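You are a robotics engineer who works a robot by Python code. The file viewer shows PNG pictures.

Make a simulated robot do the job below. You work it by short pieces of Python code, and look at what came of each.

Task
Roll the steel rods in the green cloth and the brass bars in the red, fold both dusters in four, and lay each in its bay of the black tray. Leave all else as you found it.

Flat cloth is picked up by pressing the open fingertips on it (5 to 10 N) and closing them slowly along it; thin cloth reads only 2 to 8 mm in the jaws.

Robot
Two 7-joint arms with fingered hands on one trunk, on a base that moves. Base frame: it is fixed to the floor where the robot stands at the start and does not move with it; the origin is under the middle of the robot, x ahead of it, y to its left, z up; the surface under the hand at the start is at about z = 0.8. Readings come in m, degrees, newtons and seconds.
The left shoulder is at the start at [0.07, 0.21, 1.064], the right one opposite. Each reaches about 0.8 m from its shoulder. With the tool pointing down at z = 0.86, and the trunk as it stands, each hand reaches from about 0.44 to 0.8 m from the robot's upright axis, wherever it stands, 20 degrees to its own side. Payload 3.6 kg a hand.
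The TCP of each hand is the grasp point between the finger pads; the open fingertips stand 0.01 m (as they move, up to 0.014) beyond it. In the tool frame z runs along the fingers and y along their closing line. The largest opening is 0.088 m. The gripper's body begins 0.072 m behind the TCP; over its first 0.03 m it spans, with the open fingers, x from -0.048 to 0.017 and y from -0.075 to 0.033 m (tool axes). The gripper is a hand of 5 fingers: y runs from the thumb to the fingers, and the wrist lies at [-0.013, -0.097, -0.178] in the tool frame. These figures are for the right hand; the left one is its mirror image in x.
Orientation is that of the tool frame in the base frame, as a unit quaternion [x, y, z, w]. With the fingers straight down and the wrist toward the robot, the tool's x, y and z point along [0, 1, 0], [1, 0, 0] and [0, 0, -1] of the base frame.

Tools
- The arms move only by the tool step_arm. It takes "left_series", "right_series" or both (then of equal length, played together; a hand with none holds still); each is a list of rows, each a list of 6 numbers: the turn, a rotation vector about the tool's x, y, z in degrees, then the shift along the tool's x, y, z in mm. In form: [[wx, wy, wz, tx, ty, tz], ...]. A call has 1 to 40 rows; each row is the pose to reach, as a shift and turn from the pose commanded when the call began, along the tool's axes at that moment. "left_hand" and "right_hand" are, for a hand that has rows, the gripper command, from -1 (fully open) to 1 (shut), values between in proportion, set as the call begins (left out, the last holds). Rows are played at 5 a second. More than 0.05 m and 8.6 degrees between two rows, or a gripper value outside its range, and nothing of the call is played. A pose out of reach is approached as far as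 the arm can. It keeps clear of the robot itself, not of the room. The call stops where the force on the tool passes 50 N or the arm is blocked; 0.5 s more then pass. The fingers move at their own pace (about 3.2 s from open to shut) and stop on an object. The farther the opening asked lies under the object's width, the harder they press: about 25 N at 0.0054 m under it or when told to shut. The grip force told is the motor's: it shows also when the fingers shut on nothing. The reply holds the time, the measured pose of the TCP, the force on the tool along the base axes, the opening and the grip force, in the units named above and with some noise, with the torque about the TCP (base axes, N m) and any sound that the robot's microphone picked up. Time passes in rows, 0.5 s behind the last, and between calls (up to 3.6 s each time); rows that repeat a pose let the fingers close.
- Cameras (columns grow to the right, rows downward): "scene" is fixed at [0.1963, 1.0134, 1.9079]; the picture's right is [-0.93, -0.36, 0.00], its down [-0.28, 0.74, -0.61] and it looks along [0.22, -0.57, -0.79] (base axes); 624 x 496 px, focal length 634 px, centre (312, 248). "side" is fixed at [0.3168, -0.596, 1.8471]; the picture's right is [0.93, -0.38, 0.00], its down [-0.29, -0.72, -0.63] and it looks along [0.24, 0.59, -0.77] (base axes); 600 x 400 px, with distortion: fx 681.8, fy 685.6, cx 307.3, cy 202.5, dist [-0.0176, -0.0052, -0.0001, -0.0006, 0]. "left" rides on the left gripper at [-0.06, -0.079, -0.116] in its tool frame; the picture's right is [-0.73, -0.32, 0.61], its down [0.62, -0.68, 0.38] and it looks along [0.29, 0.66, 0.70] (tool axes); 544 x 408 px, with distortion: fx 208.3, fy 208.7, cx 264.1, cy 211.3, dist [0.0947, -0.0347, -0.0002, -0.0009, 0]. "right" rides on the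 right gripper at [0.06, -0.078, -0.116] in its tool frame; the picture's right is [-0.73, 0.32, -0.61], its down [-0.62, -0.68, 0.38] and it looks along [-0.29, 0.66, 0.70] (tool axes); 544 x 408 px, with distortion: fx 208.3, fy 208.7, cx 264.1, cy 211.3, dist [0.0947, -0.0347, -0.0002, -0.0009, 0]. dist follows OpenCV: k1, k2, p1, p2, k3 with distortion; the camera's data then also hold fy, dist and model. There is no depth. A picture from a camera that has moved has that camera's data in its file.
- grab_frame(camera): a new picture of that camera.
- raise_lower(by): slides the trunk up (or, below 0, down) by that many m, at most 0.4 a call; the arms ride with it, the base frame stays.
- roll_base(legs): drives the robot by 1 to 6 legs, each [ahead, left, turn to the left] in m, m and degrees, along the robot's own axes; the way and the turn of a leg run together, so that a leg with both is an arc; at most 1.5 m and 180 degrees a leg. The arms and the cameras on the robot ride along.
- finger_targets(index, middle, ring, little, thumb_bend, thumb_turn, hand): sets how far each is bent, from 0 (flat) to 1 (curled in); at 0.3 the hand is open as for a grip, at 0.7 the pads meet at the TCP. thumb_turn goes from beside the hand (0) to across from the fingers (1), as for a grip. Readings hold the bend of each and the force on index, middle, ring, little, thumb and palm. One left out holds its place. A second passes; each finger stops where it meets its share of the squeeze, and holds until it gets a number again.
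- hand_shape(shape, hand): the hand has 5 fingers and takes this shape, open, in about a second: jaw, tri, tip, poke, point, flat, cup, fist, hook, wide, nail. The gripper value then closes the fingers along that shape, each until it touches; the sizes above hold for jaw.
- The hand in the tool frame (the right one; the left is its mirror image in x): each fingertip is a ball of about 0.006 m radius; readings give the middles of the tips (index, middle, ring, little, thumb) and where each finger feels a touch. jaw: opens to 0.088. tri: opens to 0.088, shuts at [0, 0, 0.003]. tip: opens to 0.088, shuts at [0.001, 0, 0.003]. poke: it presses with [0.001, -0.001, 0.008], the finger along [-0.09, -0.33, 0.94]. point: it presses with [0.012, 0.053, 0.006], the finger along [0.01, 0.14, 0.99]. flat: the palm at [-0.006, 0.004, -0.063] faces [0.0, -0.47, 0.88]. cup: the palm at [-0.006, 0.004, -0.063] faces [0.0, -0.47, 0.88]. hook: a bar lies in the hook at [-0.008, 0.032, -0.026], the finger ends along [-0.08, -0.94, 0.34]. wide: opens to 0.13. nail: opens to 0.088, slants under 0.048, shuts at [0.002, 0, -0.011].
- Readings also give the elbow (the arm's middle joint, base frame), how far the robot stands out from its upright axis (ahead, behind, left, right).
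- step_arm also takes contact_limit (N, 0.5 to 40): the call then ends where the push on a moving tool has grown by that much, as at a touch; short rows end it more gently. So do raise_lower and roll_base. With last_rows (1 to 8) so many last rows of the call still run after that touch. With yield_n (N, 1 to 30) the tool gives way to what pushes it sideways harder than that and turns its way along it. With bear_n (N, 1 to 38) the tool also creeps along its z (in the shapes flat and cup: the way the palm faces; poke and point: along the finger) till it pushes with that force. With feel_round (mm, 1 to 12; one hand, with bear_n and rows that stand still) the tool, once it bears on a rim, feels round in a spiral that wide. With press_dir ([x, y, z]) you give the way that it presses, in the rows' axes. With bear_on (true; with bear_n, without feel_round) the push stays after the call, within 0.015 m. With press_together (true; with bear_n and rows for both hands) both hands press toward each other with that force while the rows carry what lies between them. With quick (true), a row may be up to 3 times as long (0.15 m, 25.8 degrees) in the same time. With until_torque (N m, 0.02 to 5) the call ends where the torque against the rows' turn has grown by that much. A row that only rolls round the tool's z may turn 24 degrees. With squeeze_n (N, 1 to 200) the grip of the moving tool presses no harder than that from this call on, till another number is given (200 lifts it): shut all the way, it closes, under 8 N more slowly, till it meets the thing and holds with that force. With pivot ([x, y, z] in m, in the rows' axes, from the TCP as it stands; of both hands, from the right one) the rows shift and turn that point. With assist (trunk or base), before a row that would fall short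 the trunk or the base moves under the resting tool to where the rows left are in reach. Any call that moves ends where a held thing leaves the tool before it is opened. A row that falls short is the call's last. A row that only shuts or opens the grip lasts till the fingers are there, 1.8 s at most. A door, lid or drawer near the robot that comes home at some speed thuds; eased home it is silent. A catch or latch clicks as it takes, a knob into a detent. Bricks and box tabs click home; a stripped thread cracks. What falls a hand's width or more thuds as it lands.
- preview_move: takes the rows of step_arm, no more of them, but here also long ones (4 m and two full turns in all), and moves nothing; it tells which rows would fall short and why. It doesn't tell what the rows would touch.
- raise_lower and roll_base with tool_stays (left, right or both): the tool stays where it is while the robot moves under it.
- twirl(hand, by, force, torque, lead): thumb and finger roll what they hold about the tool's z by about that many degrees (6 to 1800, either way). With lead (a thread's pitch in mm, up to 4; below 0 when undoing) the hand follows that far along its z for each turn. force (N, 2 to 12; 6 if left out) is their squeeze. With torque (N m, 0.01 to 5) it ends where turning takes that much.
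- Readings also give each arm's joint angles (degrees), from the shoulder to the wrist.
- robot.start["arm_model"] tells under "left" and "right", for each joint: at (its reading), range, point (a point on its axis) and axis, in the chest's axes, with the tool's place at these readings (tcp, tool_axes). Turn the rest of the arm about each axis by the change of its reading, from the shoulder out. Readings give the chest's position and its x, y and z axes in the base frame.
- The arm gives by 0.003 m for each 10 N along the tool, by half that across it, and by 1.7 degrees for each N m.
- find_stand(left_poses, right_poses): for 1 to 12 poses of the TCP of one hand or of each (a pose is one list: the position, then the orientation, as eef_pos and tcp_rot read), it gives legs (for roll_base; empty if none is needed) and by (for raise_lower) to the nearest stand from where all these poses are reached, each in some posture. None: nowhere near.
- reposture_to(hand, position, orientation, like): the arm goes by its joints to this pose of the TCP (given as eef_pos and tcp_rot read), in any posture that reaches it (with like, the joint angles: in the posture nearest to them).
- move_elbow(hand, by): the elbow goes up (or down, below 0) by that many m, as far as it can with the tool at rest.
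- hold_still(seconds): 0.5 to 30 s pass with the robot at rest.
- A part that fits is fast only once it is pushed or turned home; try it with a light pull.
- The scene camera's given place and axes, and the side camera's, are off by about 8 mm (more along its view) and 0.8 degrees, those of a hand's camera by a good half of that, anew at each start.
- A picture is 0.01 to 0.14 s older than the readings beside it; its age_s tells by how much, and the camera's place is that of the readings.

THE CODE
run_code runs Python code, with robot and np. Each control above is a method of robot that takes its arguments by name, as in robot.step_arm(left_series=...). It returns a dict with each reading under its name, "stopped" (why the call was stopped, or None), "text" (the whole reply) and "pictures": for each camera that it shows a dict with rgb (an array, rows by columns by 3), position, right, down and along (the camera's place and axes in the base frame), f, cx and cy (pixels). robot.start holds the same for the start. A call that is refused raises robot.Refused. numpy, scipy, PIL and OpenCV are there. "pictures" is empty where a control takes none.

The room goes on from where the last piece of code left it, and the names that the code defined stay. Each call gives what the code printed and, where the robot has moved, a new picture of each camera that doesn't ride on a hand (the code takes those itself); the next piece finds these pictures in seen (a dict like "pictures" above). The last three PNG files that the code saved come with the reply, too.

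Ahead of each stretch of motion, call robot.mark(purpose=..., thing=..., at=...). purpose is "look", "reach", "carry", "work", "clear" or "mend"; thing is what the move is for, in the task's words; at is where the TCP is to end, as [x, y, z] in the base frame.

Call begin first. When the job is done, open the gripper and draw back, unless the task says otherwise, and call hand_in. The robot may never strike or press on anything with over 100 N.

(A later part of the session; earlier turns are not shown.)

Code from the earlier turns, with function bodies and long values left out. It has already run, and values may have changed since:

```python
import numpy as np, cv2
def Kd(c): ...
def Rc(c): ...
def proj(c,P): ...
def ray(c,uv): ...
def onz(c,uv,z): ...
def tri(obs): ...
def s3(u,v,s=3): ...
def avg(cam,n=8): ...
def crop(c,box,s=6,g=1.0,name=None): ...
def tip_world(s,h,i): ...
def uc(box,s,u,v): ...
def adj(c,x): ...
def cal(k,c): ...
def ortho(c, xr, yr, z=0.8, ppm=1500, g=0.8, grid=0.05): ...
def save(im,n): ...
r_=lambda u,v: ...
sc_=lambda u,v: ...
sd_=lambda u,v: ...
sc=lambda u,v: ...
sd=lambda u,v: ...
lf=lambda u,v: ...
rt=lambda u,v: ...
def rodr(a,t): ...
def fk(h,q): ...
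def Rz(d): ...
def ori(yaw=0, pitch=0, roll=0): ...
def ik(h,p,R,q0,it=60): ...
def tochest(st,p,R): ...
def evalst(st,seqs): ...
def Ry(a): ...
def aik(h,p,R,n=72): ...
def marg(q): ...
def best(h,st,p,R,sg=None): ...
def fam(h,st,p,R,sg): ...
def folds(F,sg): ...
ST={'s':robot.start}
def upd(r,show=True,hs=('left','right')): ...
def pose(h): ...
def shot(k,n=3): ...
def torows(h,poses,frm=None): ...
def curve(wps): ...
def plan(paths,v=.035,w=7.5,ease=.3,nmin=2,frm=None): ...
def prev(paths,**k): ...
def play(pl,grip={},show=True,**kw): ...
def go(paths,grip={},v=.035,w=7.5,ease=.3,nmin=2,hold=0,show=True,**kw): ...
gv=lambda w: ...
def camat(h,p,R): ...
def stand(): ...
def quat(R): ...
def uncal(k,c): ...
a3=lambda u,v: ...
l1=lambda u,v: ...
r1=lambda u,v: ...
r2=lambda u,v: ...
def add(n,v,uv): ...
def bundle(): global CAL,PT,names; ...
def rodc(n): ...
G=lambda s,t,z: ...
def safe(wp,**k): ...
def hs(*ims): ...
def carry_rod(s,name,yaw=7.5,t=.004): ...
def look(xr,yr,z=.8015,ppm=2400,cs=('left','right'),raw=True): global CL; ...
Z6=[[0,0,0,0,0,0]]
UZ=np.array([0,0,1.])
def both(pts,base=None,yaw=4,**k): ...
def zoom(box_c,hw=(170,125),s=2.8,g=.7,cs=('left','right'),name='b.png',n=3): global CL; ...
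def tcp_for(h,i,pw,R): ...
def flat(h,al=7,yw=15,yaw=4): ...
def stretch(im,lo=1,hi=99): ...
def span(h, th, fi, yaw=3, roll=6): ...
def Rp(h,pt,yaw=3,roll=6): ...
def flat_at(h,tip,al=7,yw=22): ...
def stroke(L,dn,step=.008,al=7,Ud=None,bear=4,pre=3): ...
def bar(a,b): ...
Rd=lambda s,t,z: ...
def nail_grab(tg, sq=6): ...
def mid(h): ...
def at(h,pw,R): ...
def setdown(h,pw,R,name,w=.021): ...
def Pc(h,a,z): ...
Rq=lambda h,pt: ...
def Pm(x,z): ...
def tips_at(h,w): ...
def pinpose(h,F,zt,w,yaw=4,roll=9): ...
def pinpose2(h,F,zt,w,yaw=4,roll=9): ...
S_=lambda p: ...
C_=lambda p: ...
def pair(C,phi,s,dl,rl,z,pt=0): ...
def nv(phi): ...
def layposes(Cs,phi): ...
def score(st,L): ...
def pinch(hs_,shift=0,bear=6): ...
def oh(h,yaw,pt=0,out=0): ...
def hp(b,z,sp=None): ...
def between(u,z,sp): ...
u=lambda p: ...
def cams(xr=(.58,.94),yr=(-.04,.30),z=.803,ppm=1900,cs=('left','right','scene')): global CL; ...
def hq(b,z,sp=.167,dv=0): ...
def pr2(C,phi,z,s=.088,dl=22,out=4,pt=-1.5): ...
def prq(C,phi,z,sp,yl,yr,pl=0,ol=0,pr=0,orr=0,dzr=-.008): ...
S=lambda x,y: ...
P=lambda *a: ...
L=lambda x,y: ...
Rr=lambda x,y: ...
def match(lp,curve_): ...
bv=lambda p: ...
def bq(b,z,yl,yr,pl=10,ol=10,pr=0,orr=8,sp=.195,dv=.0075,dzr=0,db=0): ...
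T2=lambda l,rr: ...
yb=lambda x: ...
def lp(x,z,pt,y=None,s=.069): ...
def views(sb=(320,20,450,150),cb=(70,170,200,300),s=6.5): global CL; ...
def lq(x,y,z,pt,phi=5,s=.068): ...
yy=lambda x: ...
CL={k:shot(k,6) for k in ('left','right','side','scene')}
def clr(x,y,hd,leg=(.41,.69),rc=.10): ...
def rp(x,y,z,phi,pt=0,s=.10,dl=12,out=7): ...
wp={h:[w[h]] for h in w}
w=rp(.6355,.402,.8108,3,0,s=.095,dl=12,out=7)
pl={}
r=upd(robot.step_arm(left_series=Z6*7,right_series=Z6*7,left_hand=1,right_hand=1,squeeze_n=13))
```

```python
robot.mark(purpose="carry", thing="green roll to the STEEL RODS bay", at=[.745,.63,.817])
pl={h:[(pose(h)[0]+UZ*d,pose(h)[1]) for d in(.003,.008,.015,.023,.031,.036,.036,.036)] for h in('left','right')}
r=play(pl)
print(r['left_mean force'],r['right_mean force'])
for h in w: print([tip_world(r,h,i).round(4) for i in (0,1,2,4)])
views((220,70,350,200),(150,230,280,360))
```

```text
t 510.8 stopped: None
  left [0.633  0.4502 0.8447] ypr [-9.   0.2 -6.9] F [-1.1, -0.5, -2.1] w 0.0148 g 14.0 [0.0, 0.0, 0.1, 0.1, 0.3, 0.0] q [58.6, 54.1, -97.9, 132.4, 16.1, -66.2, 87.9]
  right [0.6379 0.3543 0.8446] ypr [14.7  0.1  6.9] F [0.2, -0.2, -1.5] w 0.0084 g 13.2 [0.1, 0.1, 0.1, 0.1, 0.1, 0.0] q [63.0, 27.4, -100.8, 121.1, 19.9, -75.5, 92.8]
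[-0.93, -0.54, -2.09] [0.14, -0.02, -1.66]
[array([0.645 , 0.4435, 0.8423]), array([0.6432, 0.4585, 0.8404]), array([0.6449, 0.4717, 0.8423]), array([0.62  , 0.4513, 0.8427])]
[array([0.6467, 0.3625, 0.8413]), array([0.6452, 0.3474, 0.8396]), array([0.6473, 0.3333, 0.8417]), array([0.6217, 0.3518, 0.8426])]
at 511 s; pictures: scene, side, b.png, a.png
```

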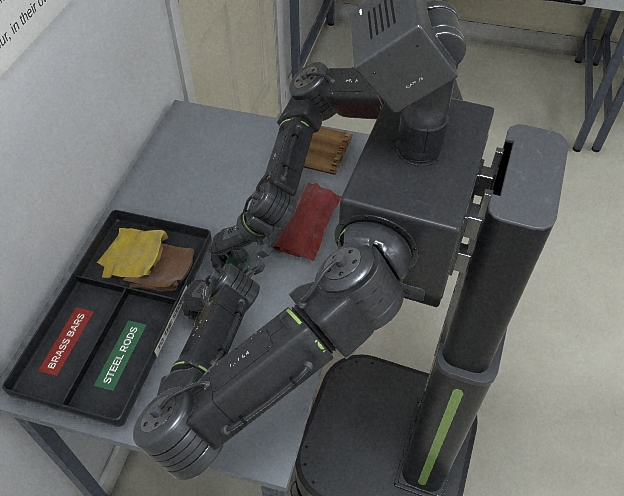

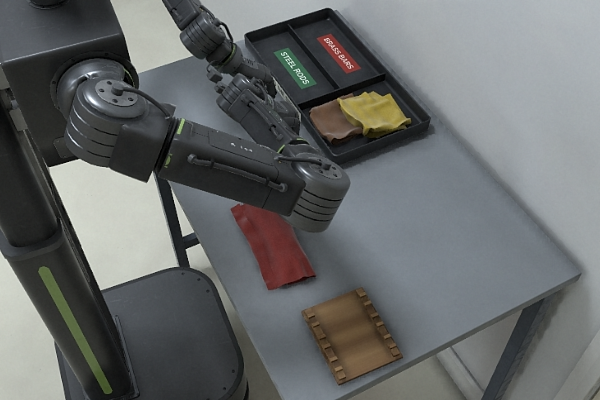

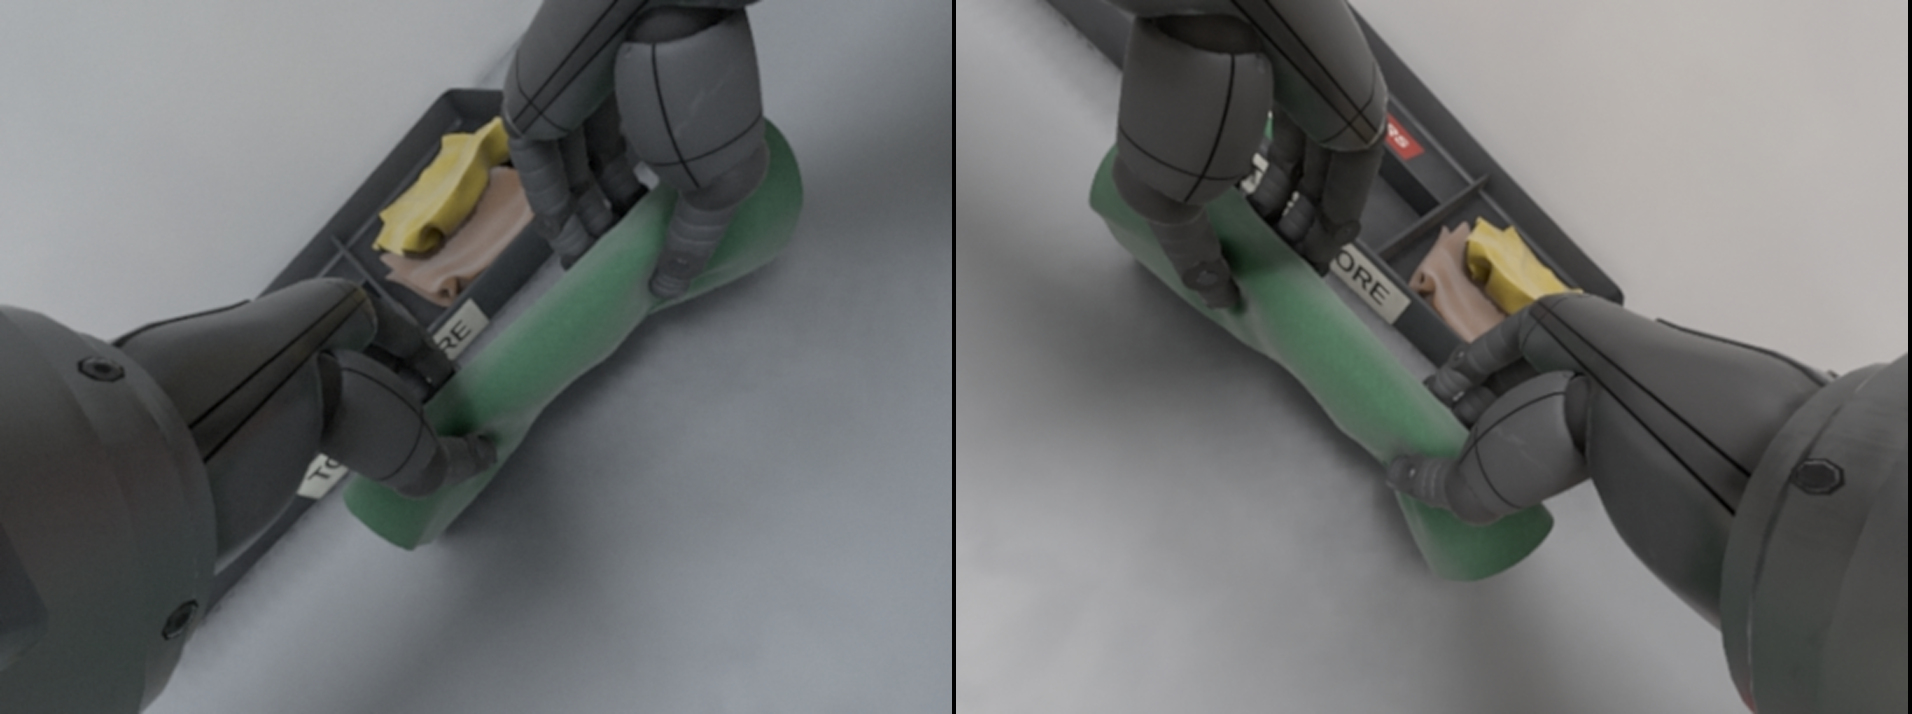

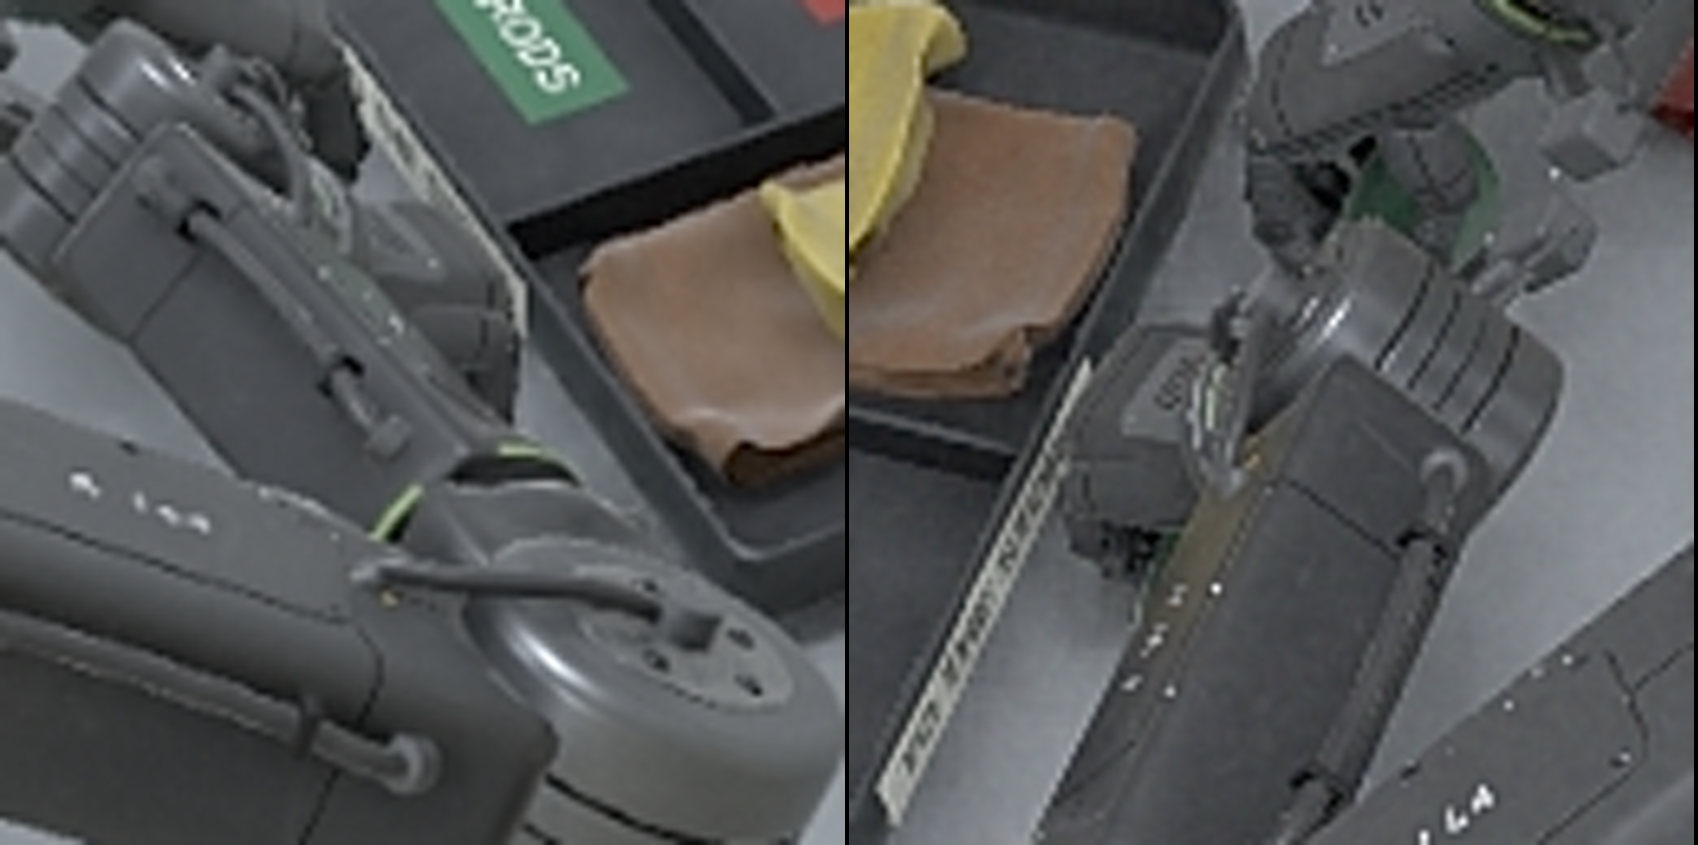

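```python
def rg(x,y,z,phi,pt=0): return rp(x,y,z,phi,pt,s=.096,dl=12,out=7)
W=[rg(.648,.415,.885,3),rg(.71,.495,.905,4),rg(.785,.585,.893,5.3)]
wp={h:[w[h] for w in W] for h in('left','right')}
if safe(wp,v=.018,w=5):
    r=go(wp,v=.018,w=5,hold=1)
    print(r['left_mean force'],r['right_mean force'])
    views((230,0,360,130),(50,270,180,400))
```

```text
t 516.5 stopped: None
  left [0.78   0.6335 0.8934] ypr [-6.4  0.2 -6.9] F [-1.2, -1.6, -2.1] w 0.0146 g 12.8 [0.1, 0.0, 0.0, 0.0, 0.3, 0.1] q [74.6, 68.3, -95.0, 103.6, 58.5, -39.0, 45.2]
  right [0.7892 0.5376 0.8934] ypr [17.4 -0.1  6.9] F [-1.0, 0.9, -2.1] w 0.0078 g 13.2 [0.0, 0.0, 0.1, 0.1, 0.4, 0.0] q [72.6, -9.6, -92.0, 63.1, 42.4, -59.7, 69.7]
Traceback (most recent call last):
  File "code186", line 6, in <module>
    print(r['left_mean force'],r['right_mean force'])
          ~^^^^^^^^^^^^^^^^^^^
KeyError: 'left_mean force'
at 517 s; pictures: scene, side
```

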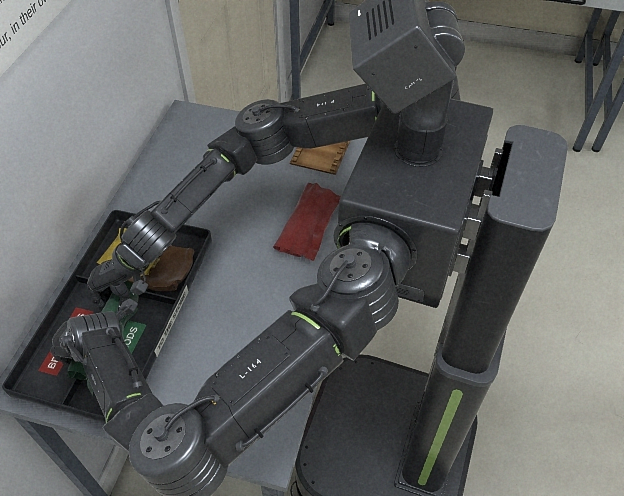

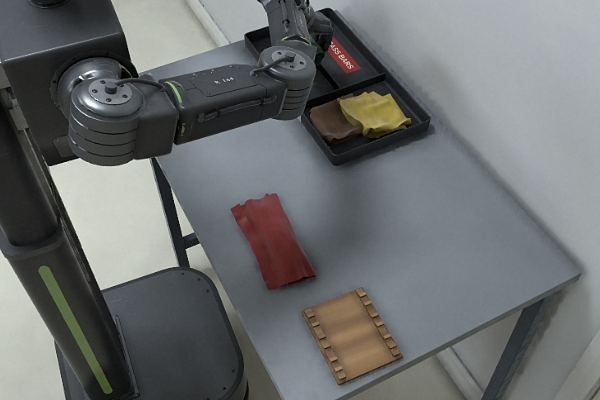

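```python
views((230,0,360,130),(40,280,170,410))
```

```text
at 517 s; pictures: b.png, a.png
```

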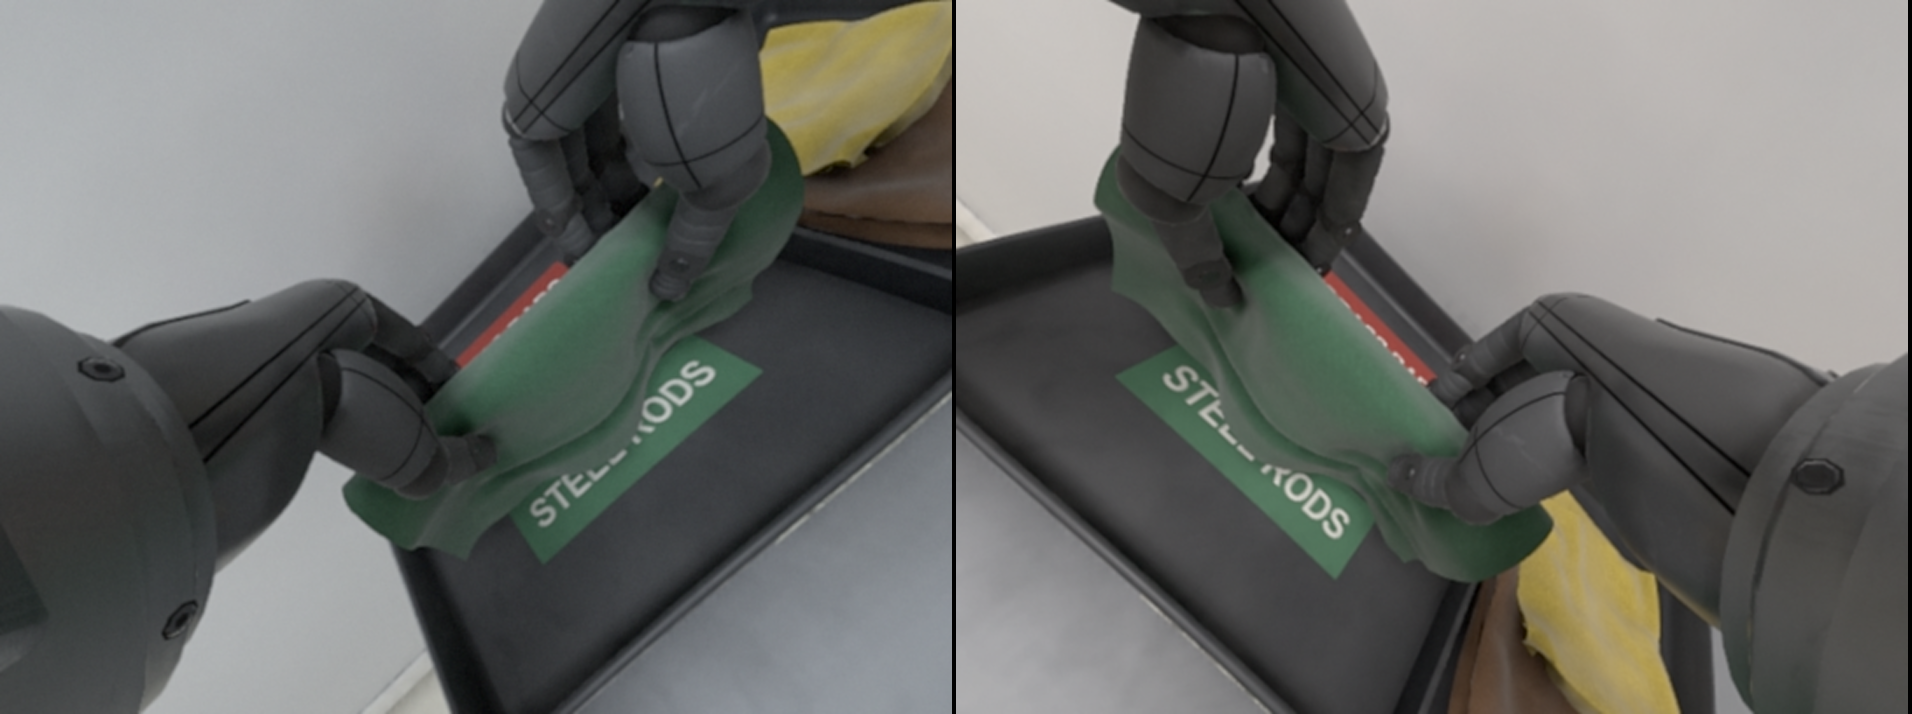

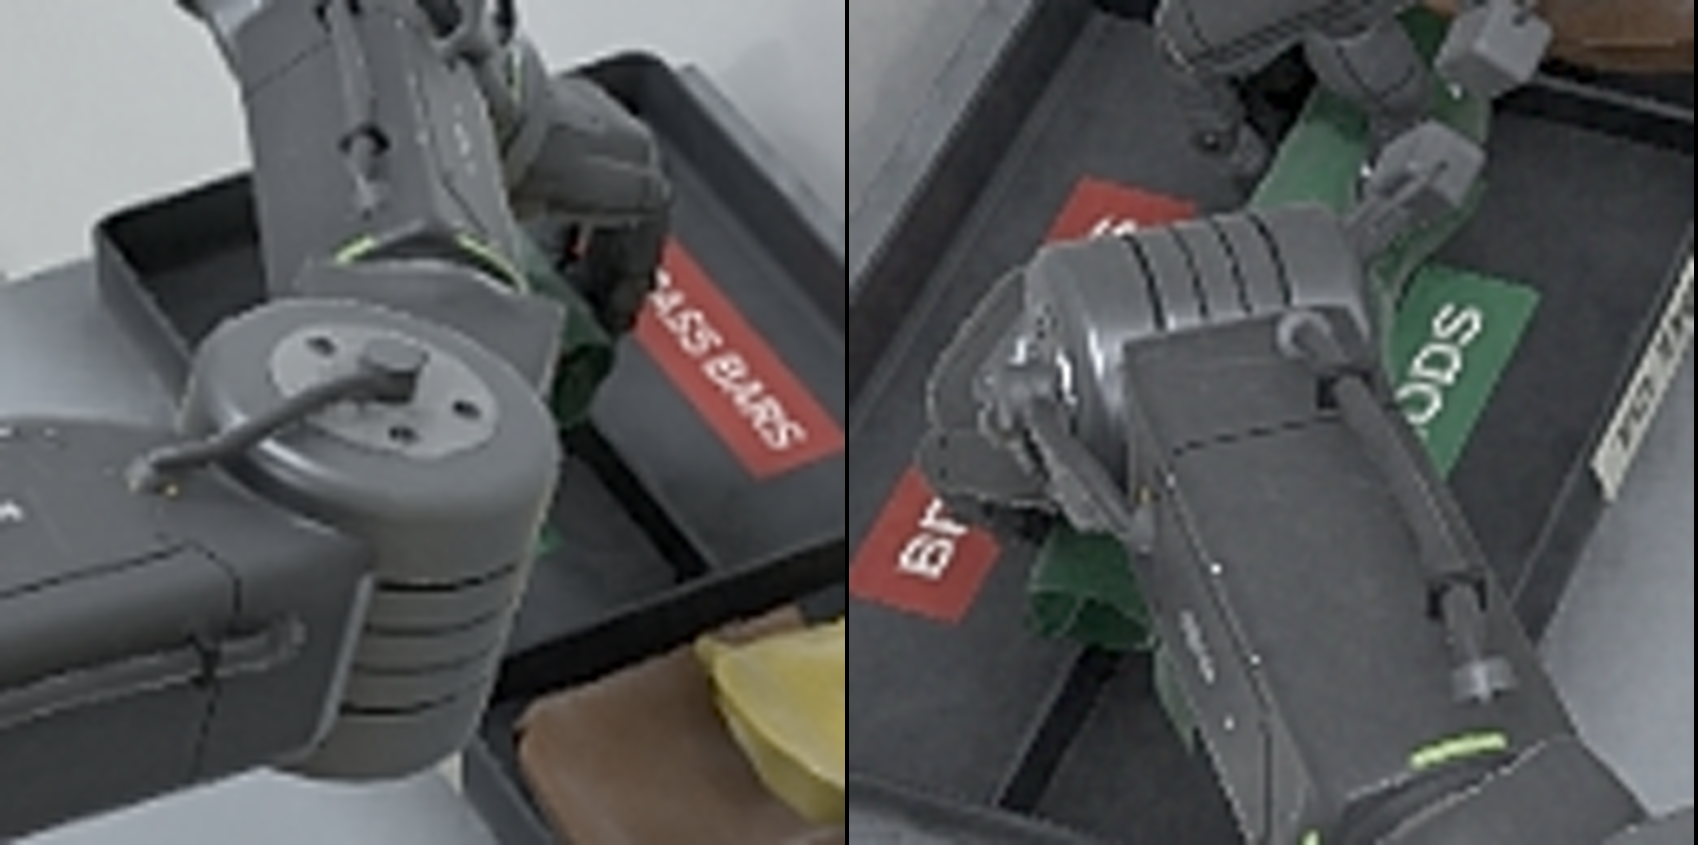

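```python
print('L',T2((466,558),(1113,290)));print('R',T2((750,298),(1410,562)));print('mid',T2((590,465),(1245,440)))
print('label',T2((545,563),(1116,378)),T2((762,371),(1337,578)))
save(hs(*[ortho(CL[k],(.66,.86),(.43,.75),z=.835,ppm=2800,grid=.02) for k in ('left','right')]),'a.png')
```

```text
L (array([0.7648, 0.6928, 0.8166]), [array([-0., -0.]), array([-0.,  0.])])
R (array([0.7864, 0.483 , 0.8122]), [array([-1.3, -0.8]), array([-0.8,  1.2])])
mid (array([0.7913, 0.6069, 0.7348]), [array([1.2, 0.8]), array([ 0.9, -1.2])])
label (array([0.7445, 0.6599, 0.7943]), [array([-0.3, -0.3]), array([-0.4,  0.3])]) (array([0.7573, 0.5065, 0.7987]), [array([-1.1, -0.6]), array([-0.7,  1. ])])
at 517 s; pictures: a.png
```

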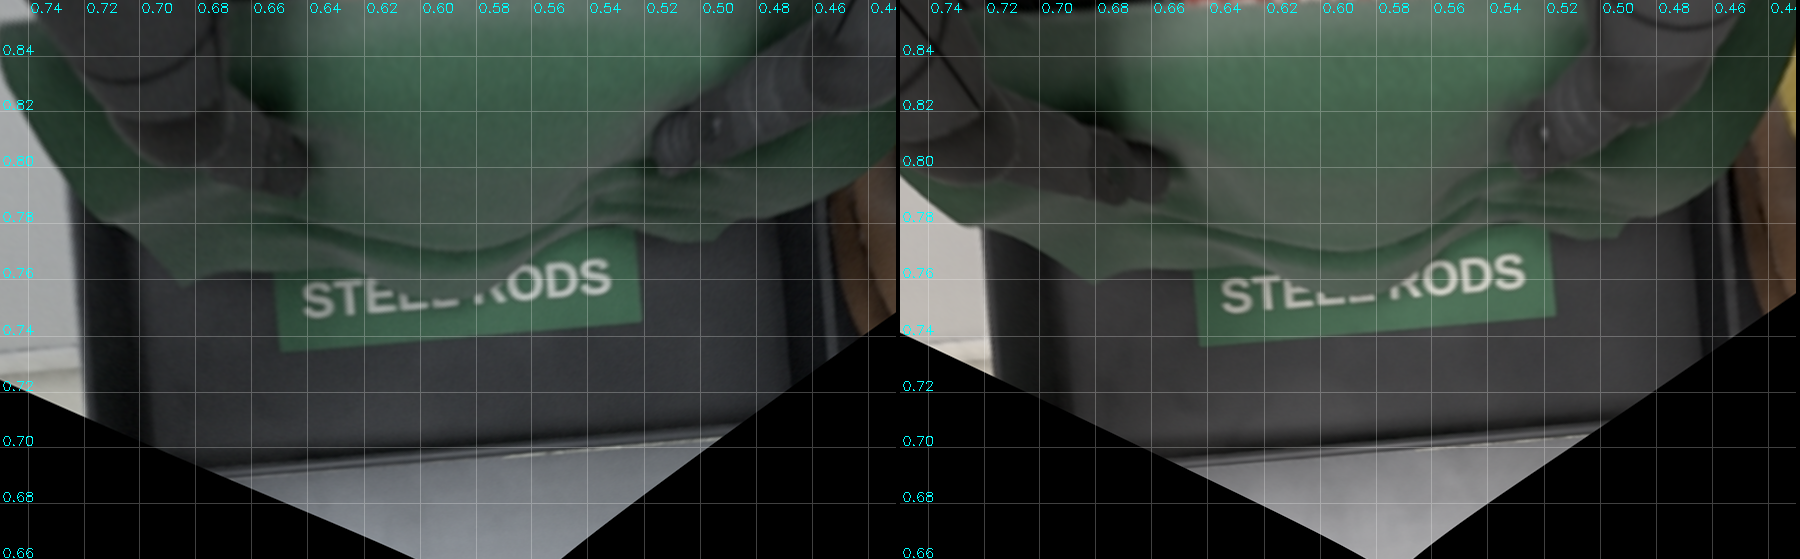

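```python
yg=lambda x:.579+(x-.76)*.092
W=[rg(x,yg(x),z,5.3,pt) for x,z,pt in[(.812,.889,0),(.808,.872,0),(.78,.862,1),(.755,.842,3),(.741,.823,5)]]
wp={h:[w[h] for w in W] for h in('left','right')}
if safe(wp,v=.011,w=5):
    robot.mark(purpose="carry", thing="green roll into the STEEL RODS bay", at=[.737,.625,.816])
    r=go(wp,v=.011,w=5,contact_limit=10)
    views((230,0,360,130),(50,290,180,420))
```

```text
t 522.8 stopped: None
  left [0.7378 0.6246 0.823 ] ypr [-7.5  4.6 -7.3] F [-1.9, 0.4, -2.1] w 0.0146 g 13.3 [0.1, 0.0, 0.0, 0.0, 0.3, 0.0] q [67.5, 67.2, -98.9, 103.7, 51.0, -34.8, 51.1]
  right [0.7452 0.5287 0.8234] ypr [17.5  4.7  7. ] F [0.2, -0.6, -2.0] w 0.0076 g 13.3 [0.0, 0.0, 0.1, 0.0, 0.3, 0.1] q [63.1, -8.5, -92.2, 64.8, 36.9, -60.4, 70.8]
at 523 s; pictures: scene, side, b.png, a.png
```

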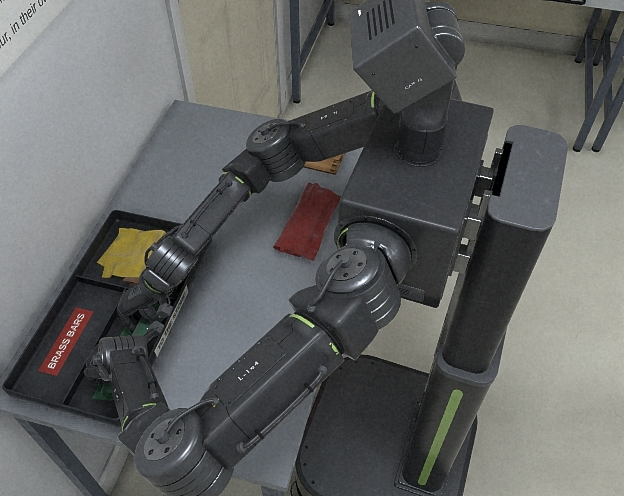

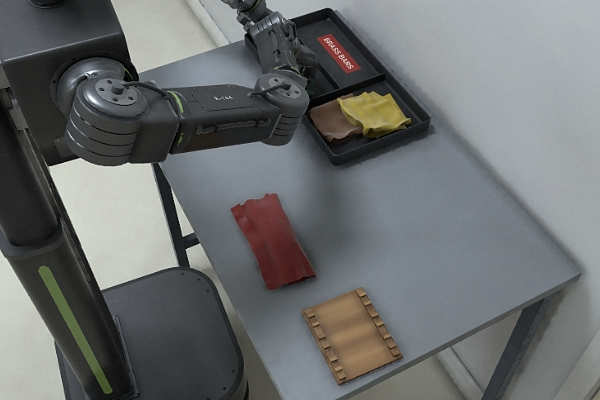

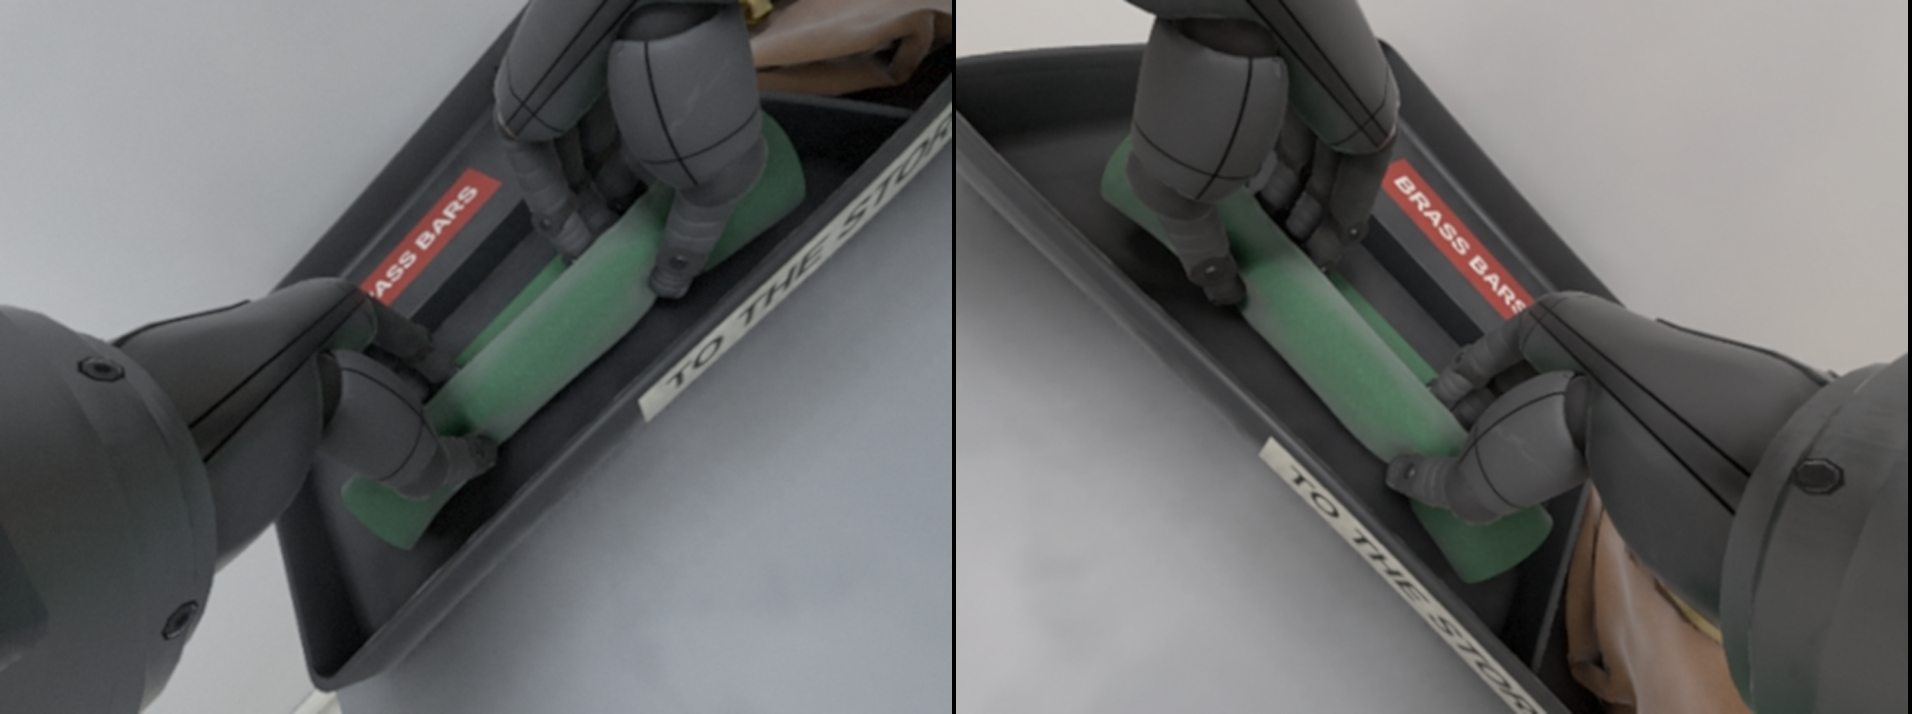

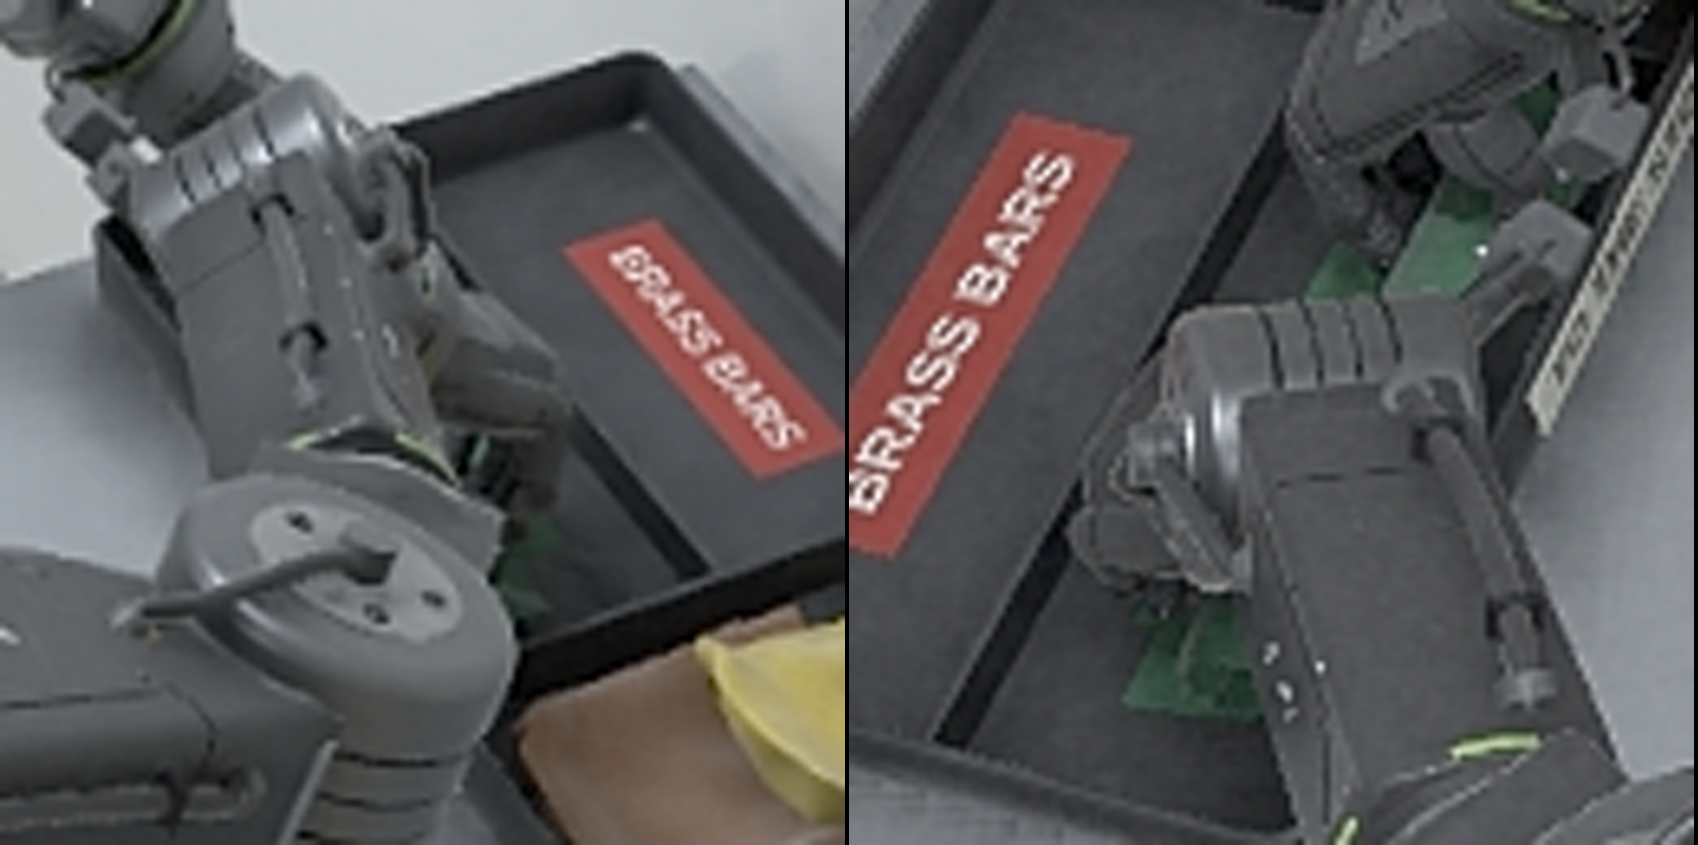

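```python
w=rg(.743,yg(.743),.8135,5.3,14)
wp={h:[w[h]] for h in w}
if safe(wp,v=.004,w=3):
    r=go(wp,v=.004,w=3,contact_limit=5,hold=2)
    for h in w: print([tip_world(r,h,i).round(4) for i in (0,1,2,4)])
```

```text
t 524.3 stopped: stopped in row 5 (right hand): the force on the tool changed by as much as was asked; the commanded pose now lies on the row's line, as far along as the tool got
  left [0.7377 0.6254 0.8163] ypr [-8.1 12.4 -6.8] F [-1.0, -0.3, -1.3] w 0.0148 g 13.1 [0.0, 0.0, 0.1, 0.0, 0.2, 0.1] q [70.4, 63.4, -100.2, 98.6, 63.8, -40.6, 41.4]
  right [0.7474 0.5295 0.8167] ypr [19.3 12.6  7.3] F [-0.2, 0.5, -1.8] w 0.0076 g 13.3 [0.0, 0.0, 0.0, 0.0, 0.3, 0.0] q [63.3, -12.6, -89.1, 54.1, 48.0, -60.4, 58.4]
[array([0.749 , 0.619 , 0.8112]), array([0.7464, 0.6327, 0.8109]), array([0.7486, 0.6472, 0.8122]), array([0.725 , 0.6259, 0.8191])]
[array([0.755 , 0.5366, 0.8112]), array([0.7541, 0.5228, 0.8106]), array([0.7577, 0.5091, 0.8128]), array([0.7314, 0.5257, 0.8183])]
at 524 s; pictures: scene, side
```

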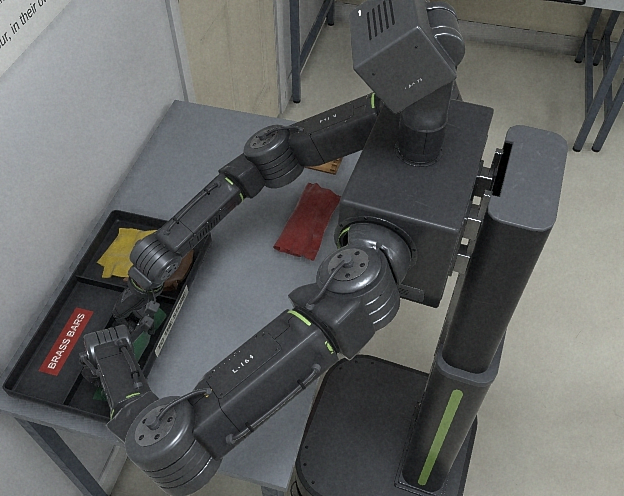

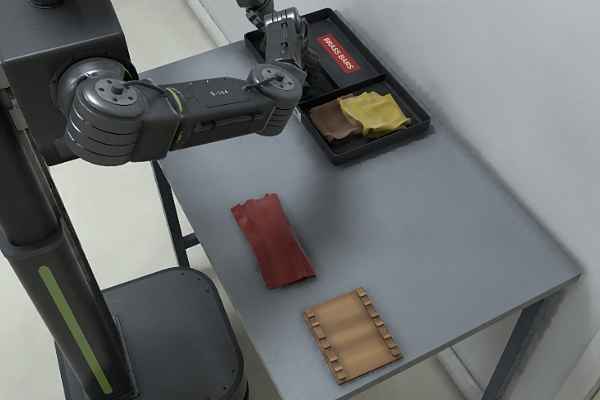

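```python
robot.mark(purpose="clear", thing="green roll: let go", at=[.748,.626,.85])
S_=[(.743,.8165,12),(.745,.817,11),(.748,.817,9),(.751,.817,7),(.754,.817,5),(.755,.818,4),(.755,.823,3),(.755,.833,2),(.754,.846,1),(.753,.856,0)]
pl={h:[rg(x,yg(x),z,5.3,pt)[h] for x,z,pt in S_] for h in('left','right')}
r=play(pl,grip={'left':gv(.046),'right':gv(.046)})
views((230,0,360,130),(50,290,180,420))
save(hs(*[ortho(CL[k],(.66,.86),(.43,.75),z=.812,ppm=2800,grid=.02) for k in ('left','right')]),'a.png')
```

```text
t 526.9 stopped: None
  left [0.7492 0.6256 0.8559] ypr [-6.6 -0.3 -7.2] F [-0.4, 0.4, -0.3] w 0.0468 g 0.0 [0.1, 0.0, 0.0, 0.0, 0.1, 0.0] q [67.3, 69.9, -94.8, 107.4, 47.2, -35.4, 53.9]
  right [0.7573 0.5308 0.8562] ypr [17.1  0.1  7.1] F [-1.2, -0.4, 0.2] w 0.0465 g 0.0 [0.0, 0.0, 0.0, 0.0, 0.0, 0.1] q [64.9, -7.2, -90.2, 69.2, 32.9, -62.6, 73.0]
at 527 s; pictures: scene, side, b.png, a.png
```

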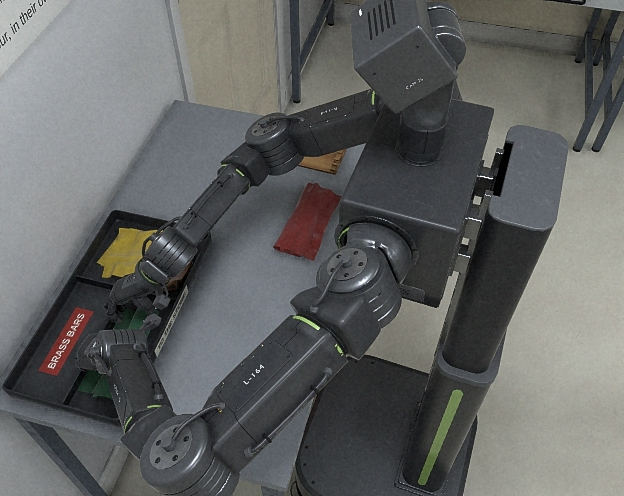

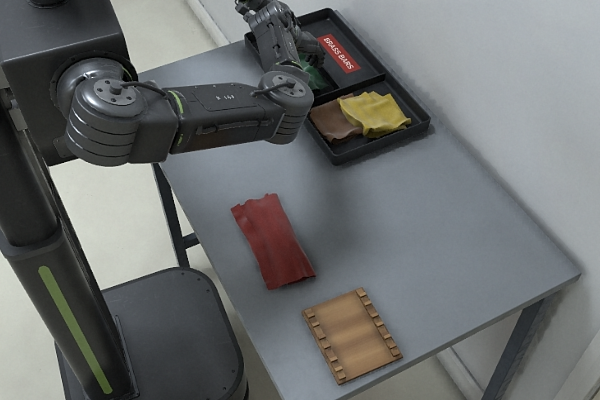

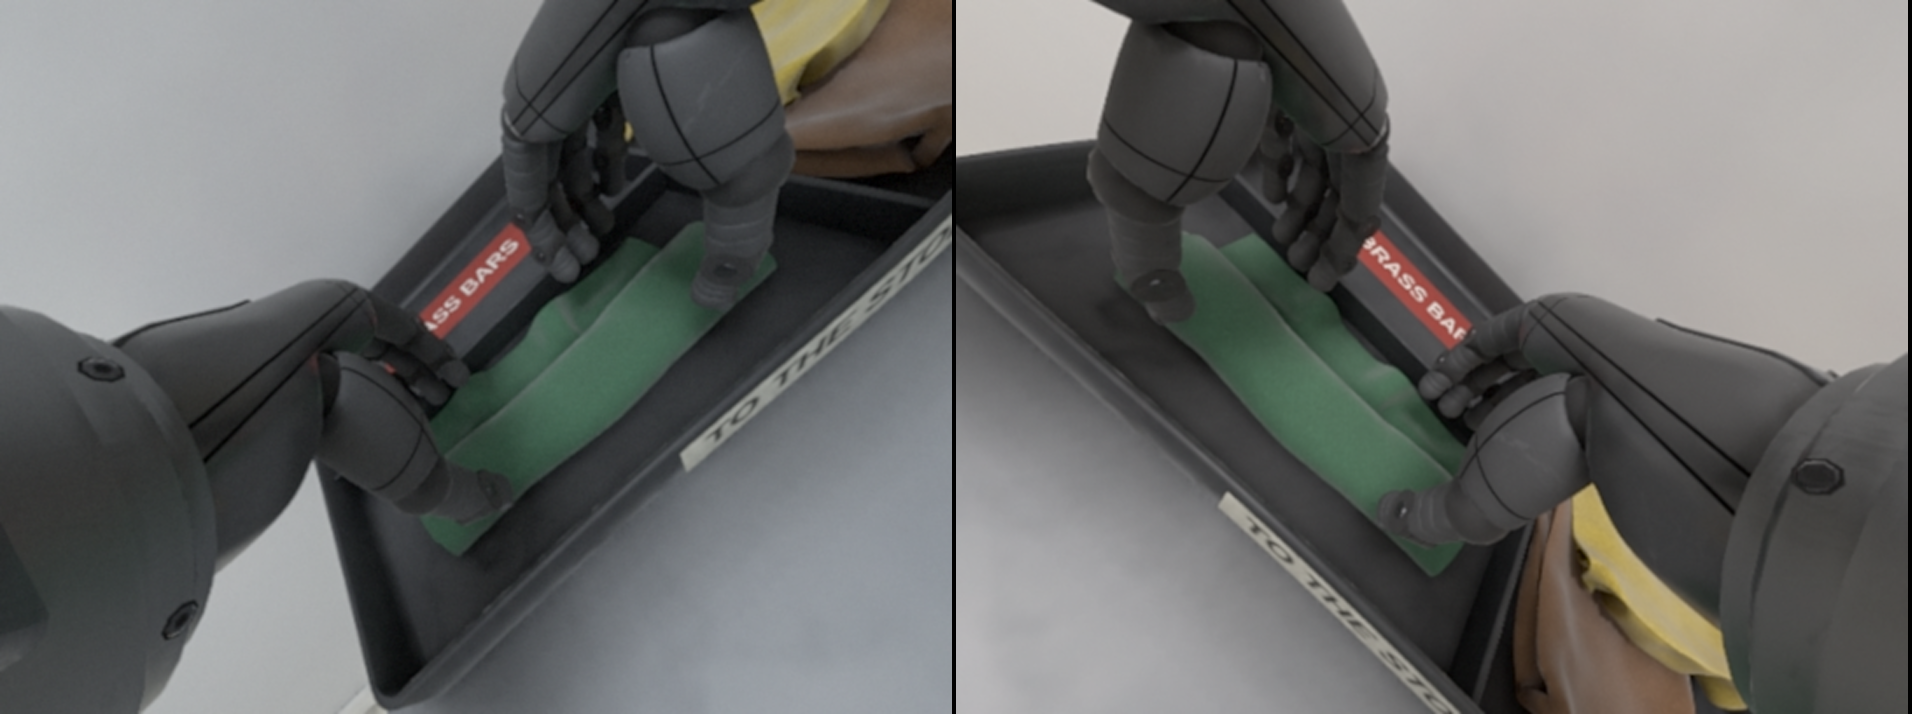

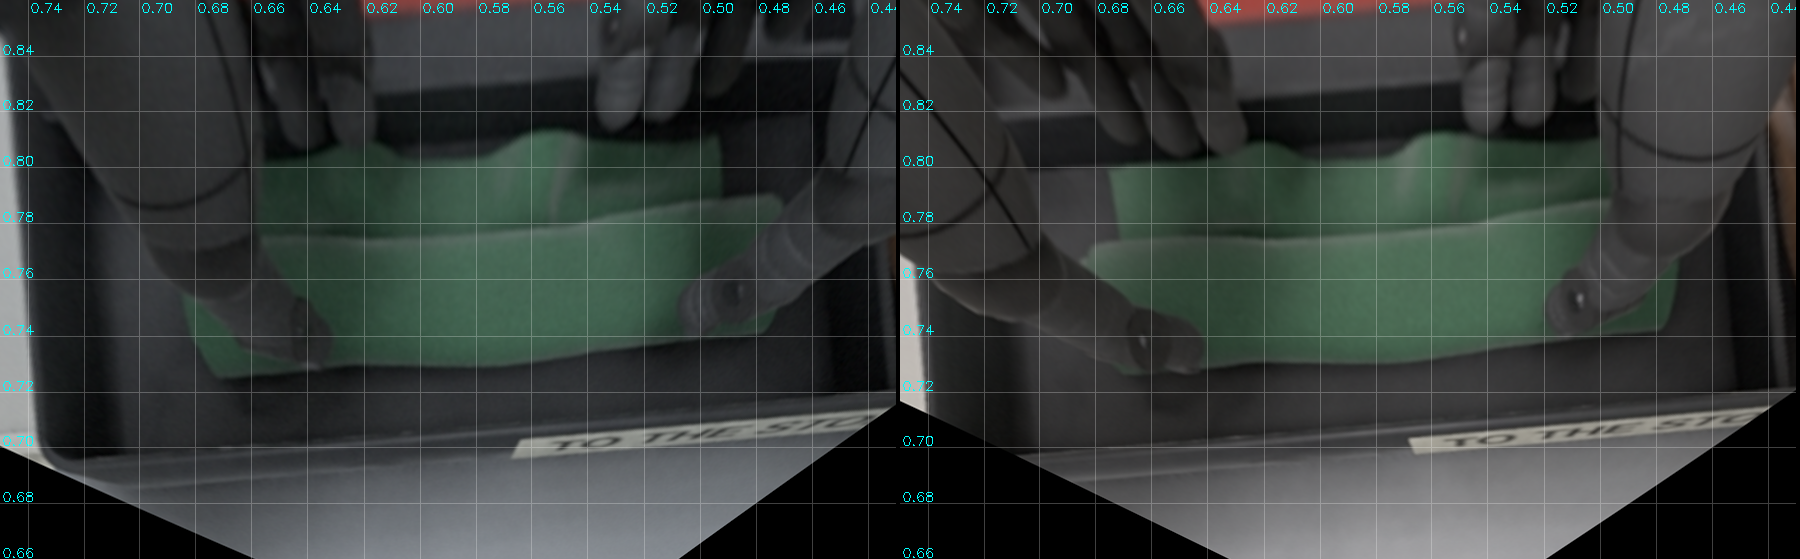

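```python
W=[rg(.748,yg(.748),.853,5.3,-8),rg(.744,yg(.744),.843,5.3,-12),rg(.743,yg(.743),.829,5.3,-12)]
wp={h:[w[h] for w in W] for h in('left','right')}
if safe(wp,v=.004,w=3):
    print(len(plan(wp,v=.004,w=3)['left']))
    robot.mark(purpose="work", thing="green roll: roll it onto its loose end", at=[.79,.63,.827])
    r=go(wp,grip={'left':gv(.002),'right':gv(.002)},v=.004,w=3,squeeze_n=5)
    for h in w: print([tip_world(r,h,i).round(4) for i in (0,1,2,4)])
    zoom(P(.755,.578,.815),hw=(150,115),s=3.0)
```

```text
17
t 530.8 stopped: None
  left [0.7377 0.6258 0.8288] ypr [ -5.3 -11.8  -6.9] F [-0.4, -0.2, 0.3] w 0.0028 g 0.1 [0.1, 0.0, 0.0, 0.1, 0.0, 0.0] q [50.6, 71.8, -86.9, 110.1, 10.5, -29.0, 81.1]
  right [0.7476 0.5294 0.8284] ypr [ 16.2 -11.9   7.4] F [-0.6, -0.4, 0.1] w 0.0031 g 0.0 [0.0, 0.1, 0.0, 0.1, 0.1, 0.0] q [57.5, -4.5, -93.4, 74.8, 10.4, -61.1, 85.1]
[array([0.7444, 0.6199, 0.8271]), array([0.747 , 0.6339, 0.8258]), array([0.7473, 0.6477, 0.8263]), array([0.7309, 0.6265, 0.824 ])]
[array([0.7536, 0.537 , 0.8272]), array([0.7575, 0.5233, 0.8254]), array([0.7605, 0.5096, 0.8269]), array([0.7402, 0.5272, 0.8244])]
left box 162 89 s 3.0
right box 67 96 s 3.0
at 531 s; pictures: scene, side, b.png
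```

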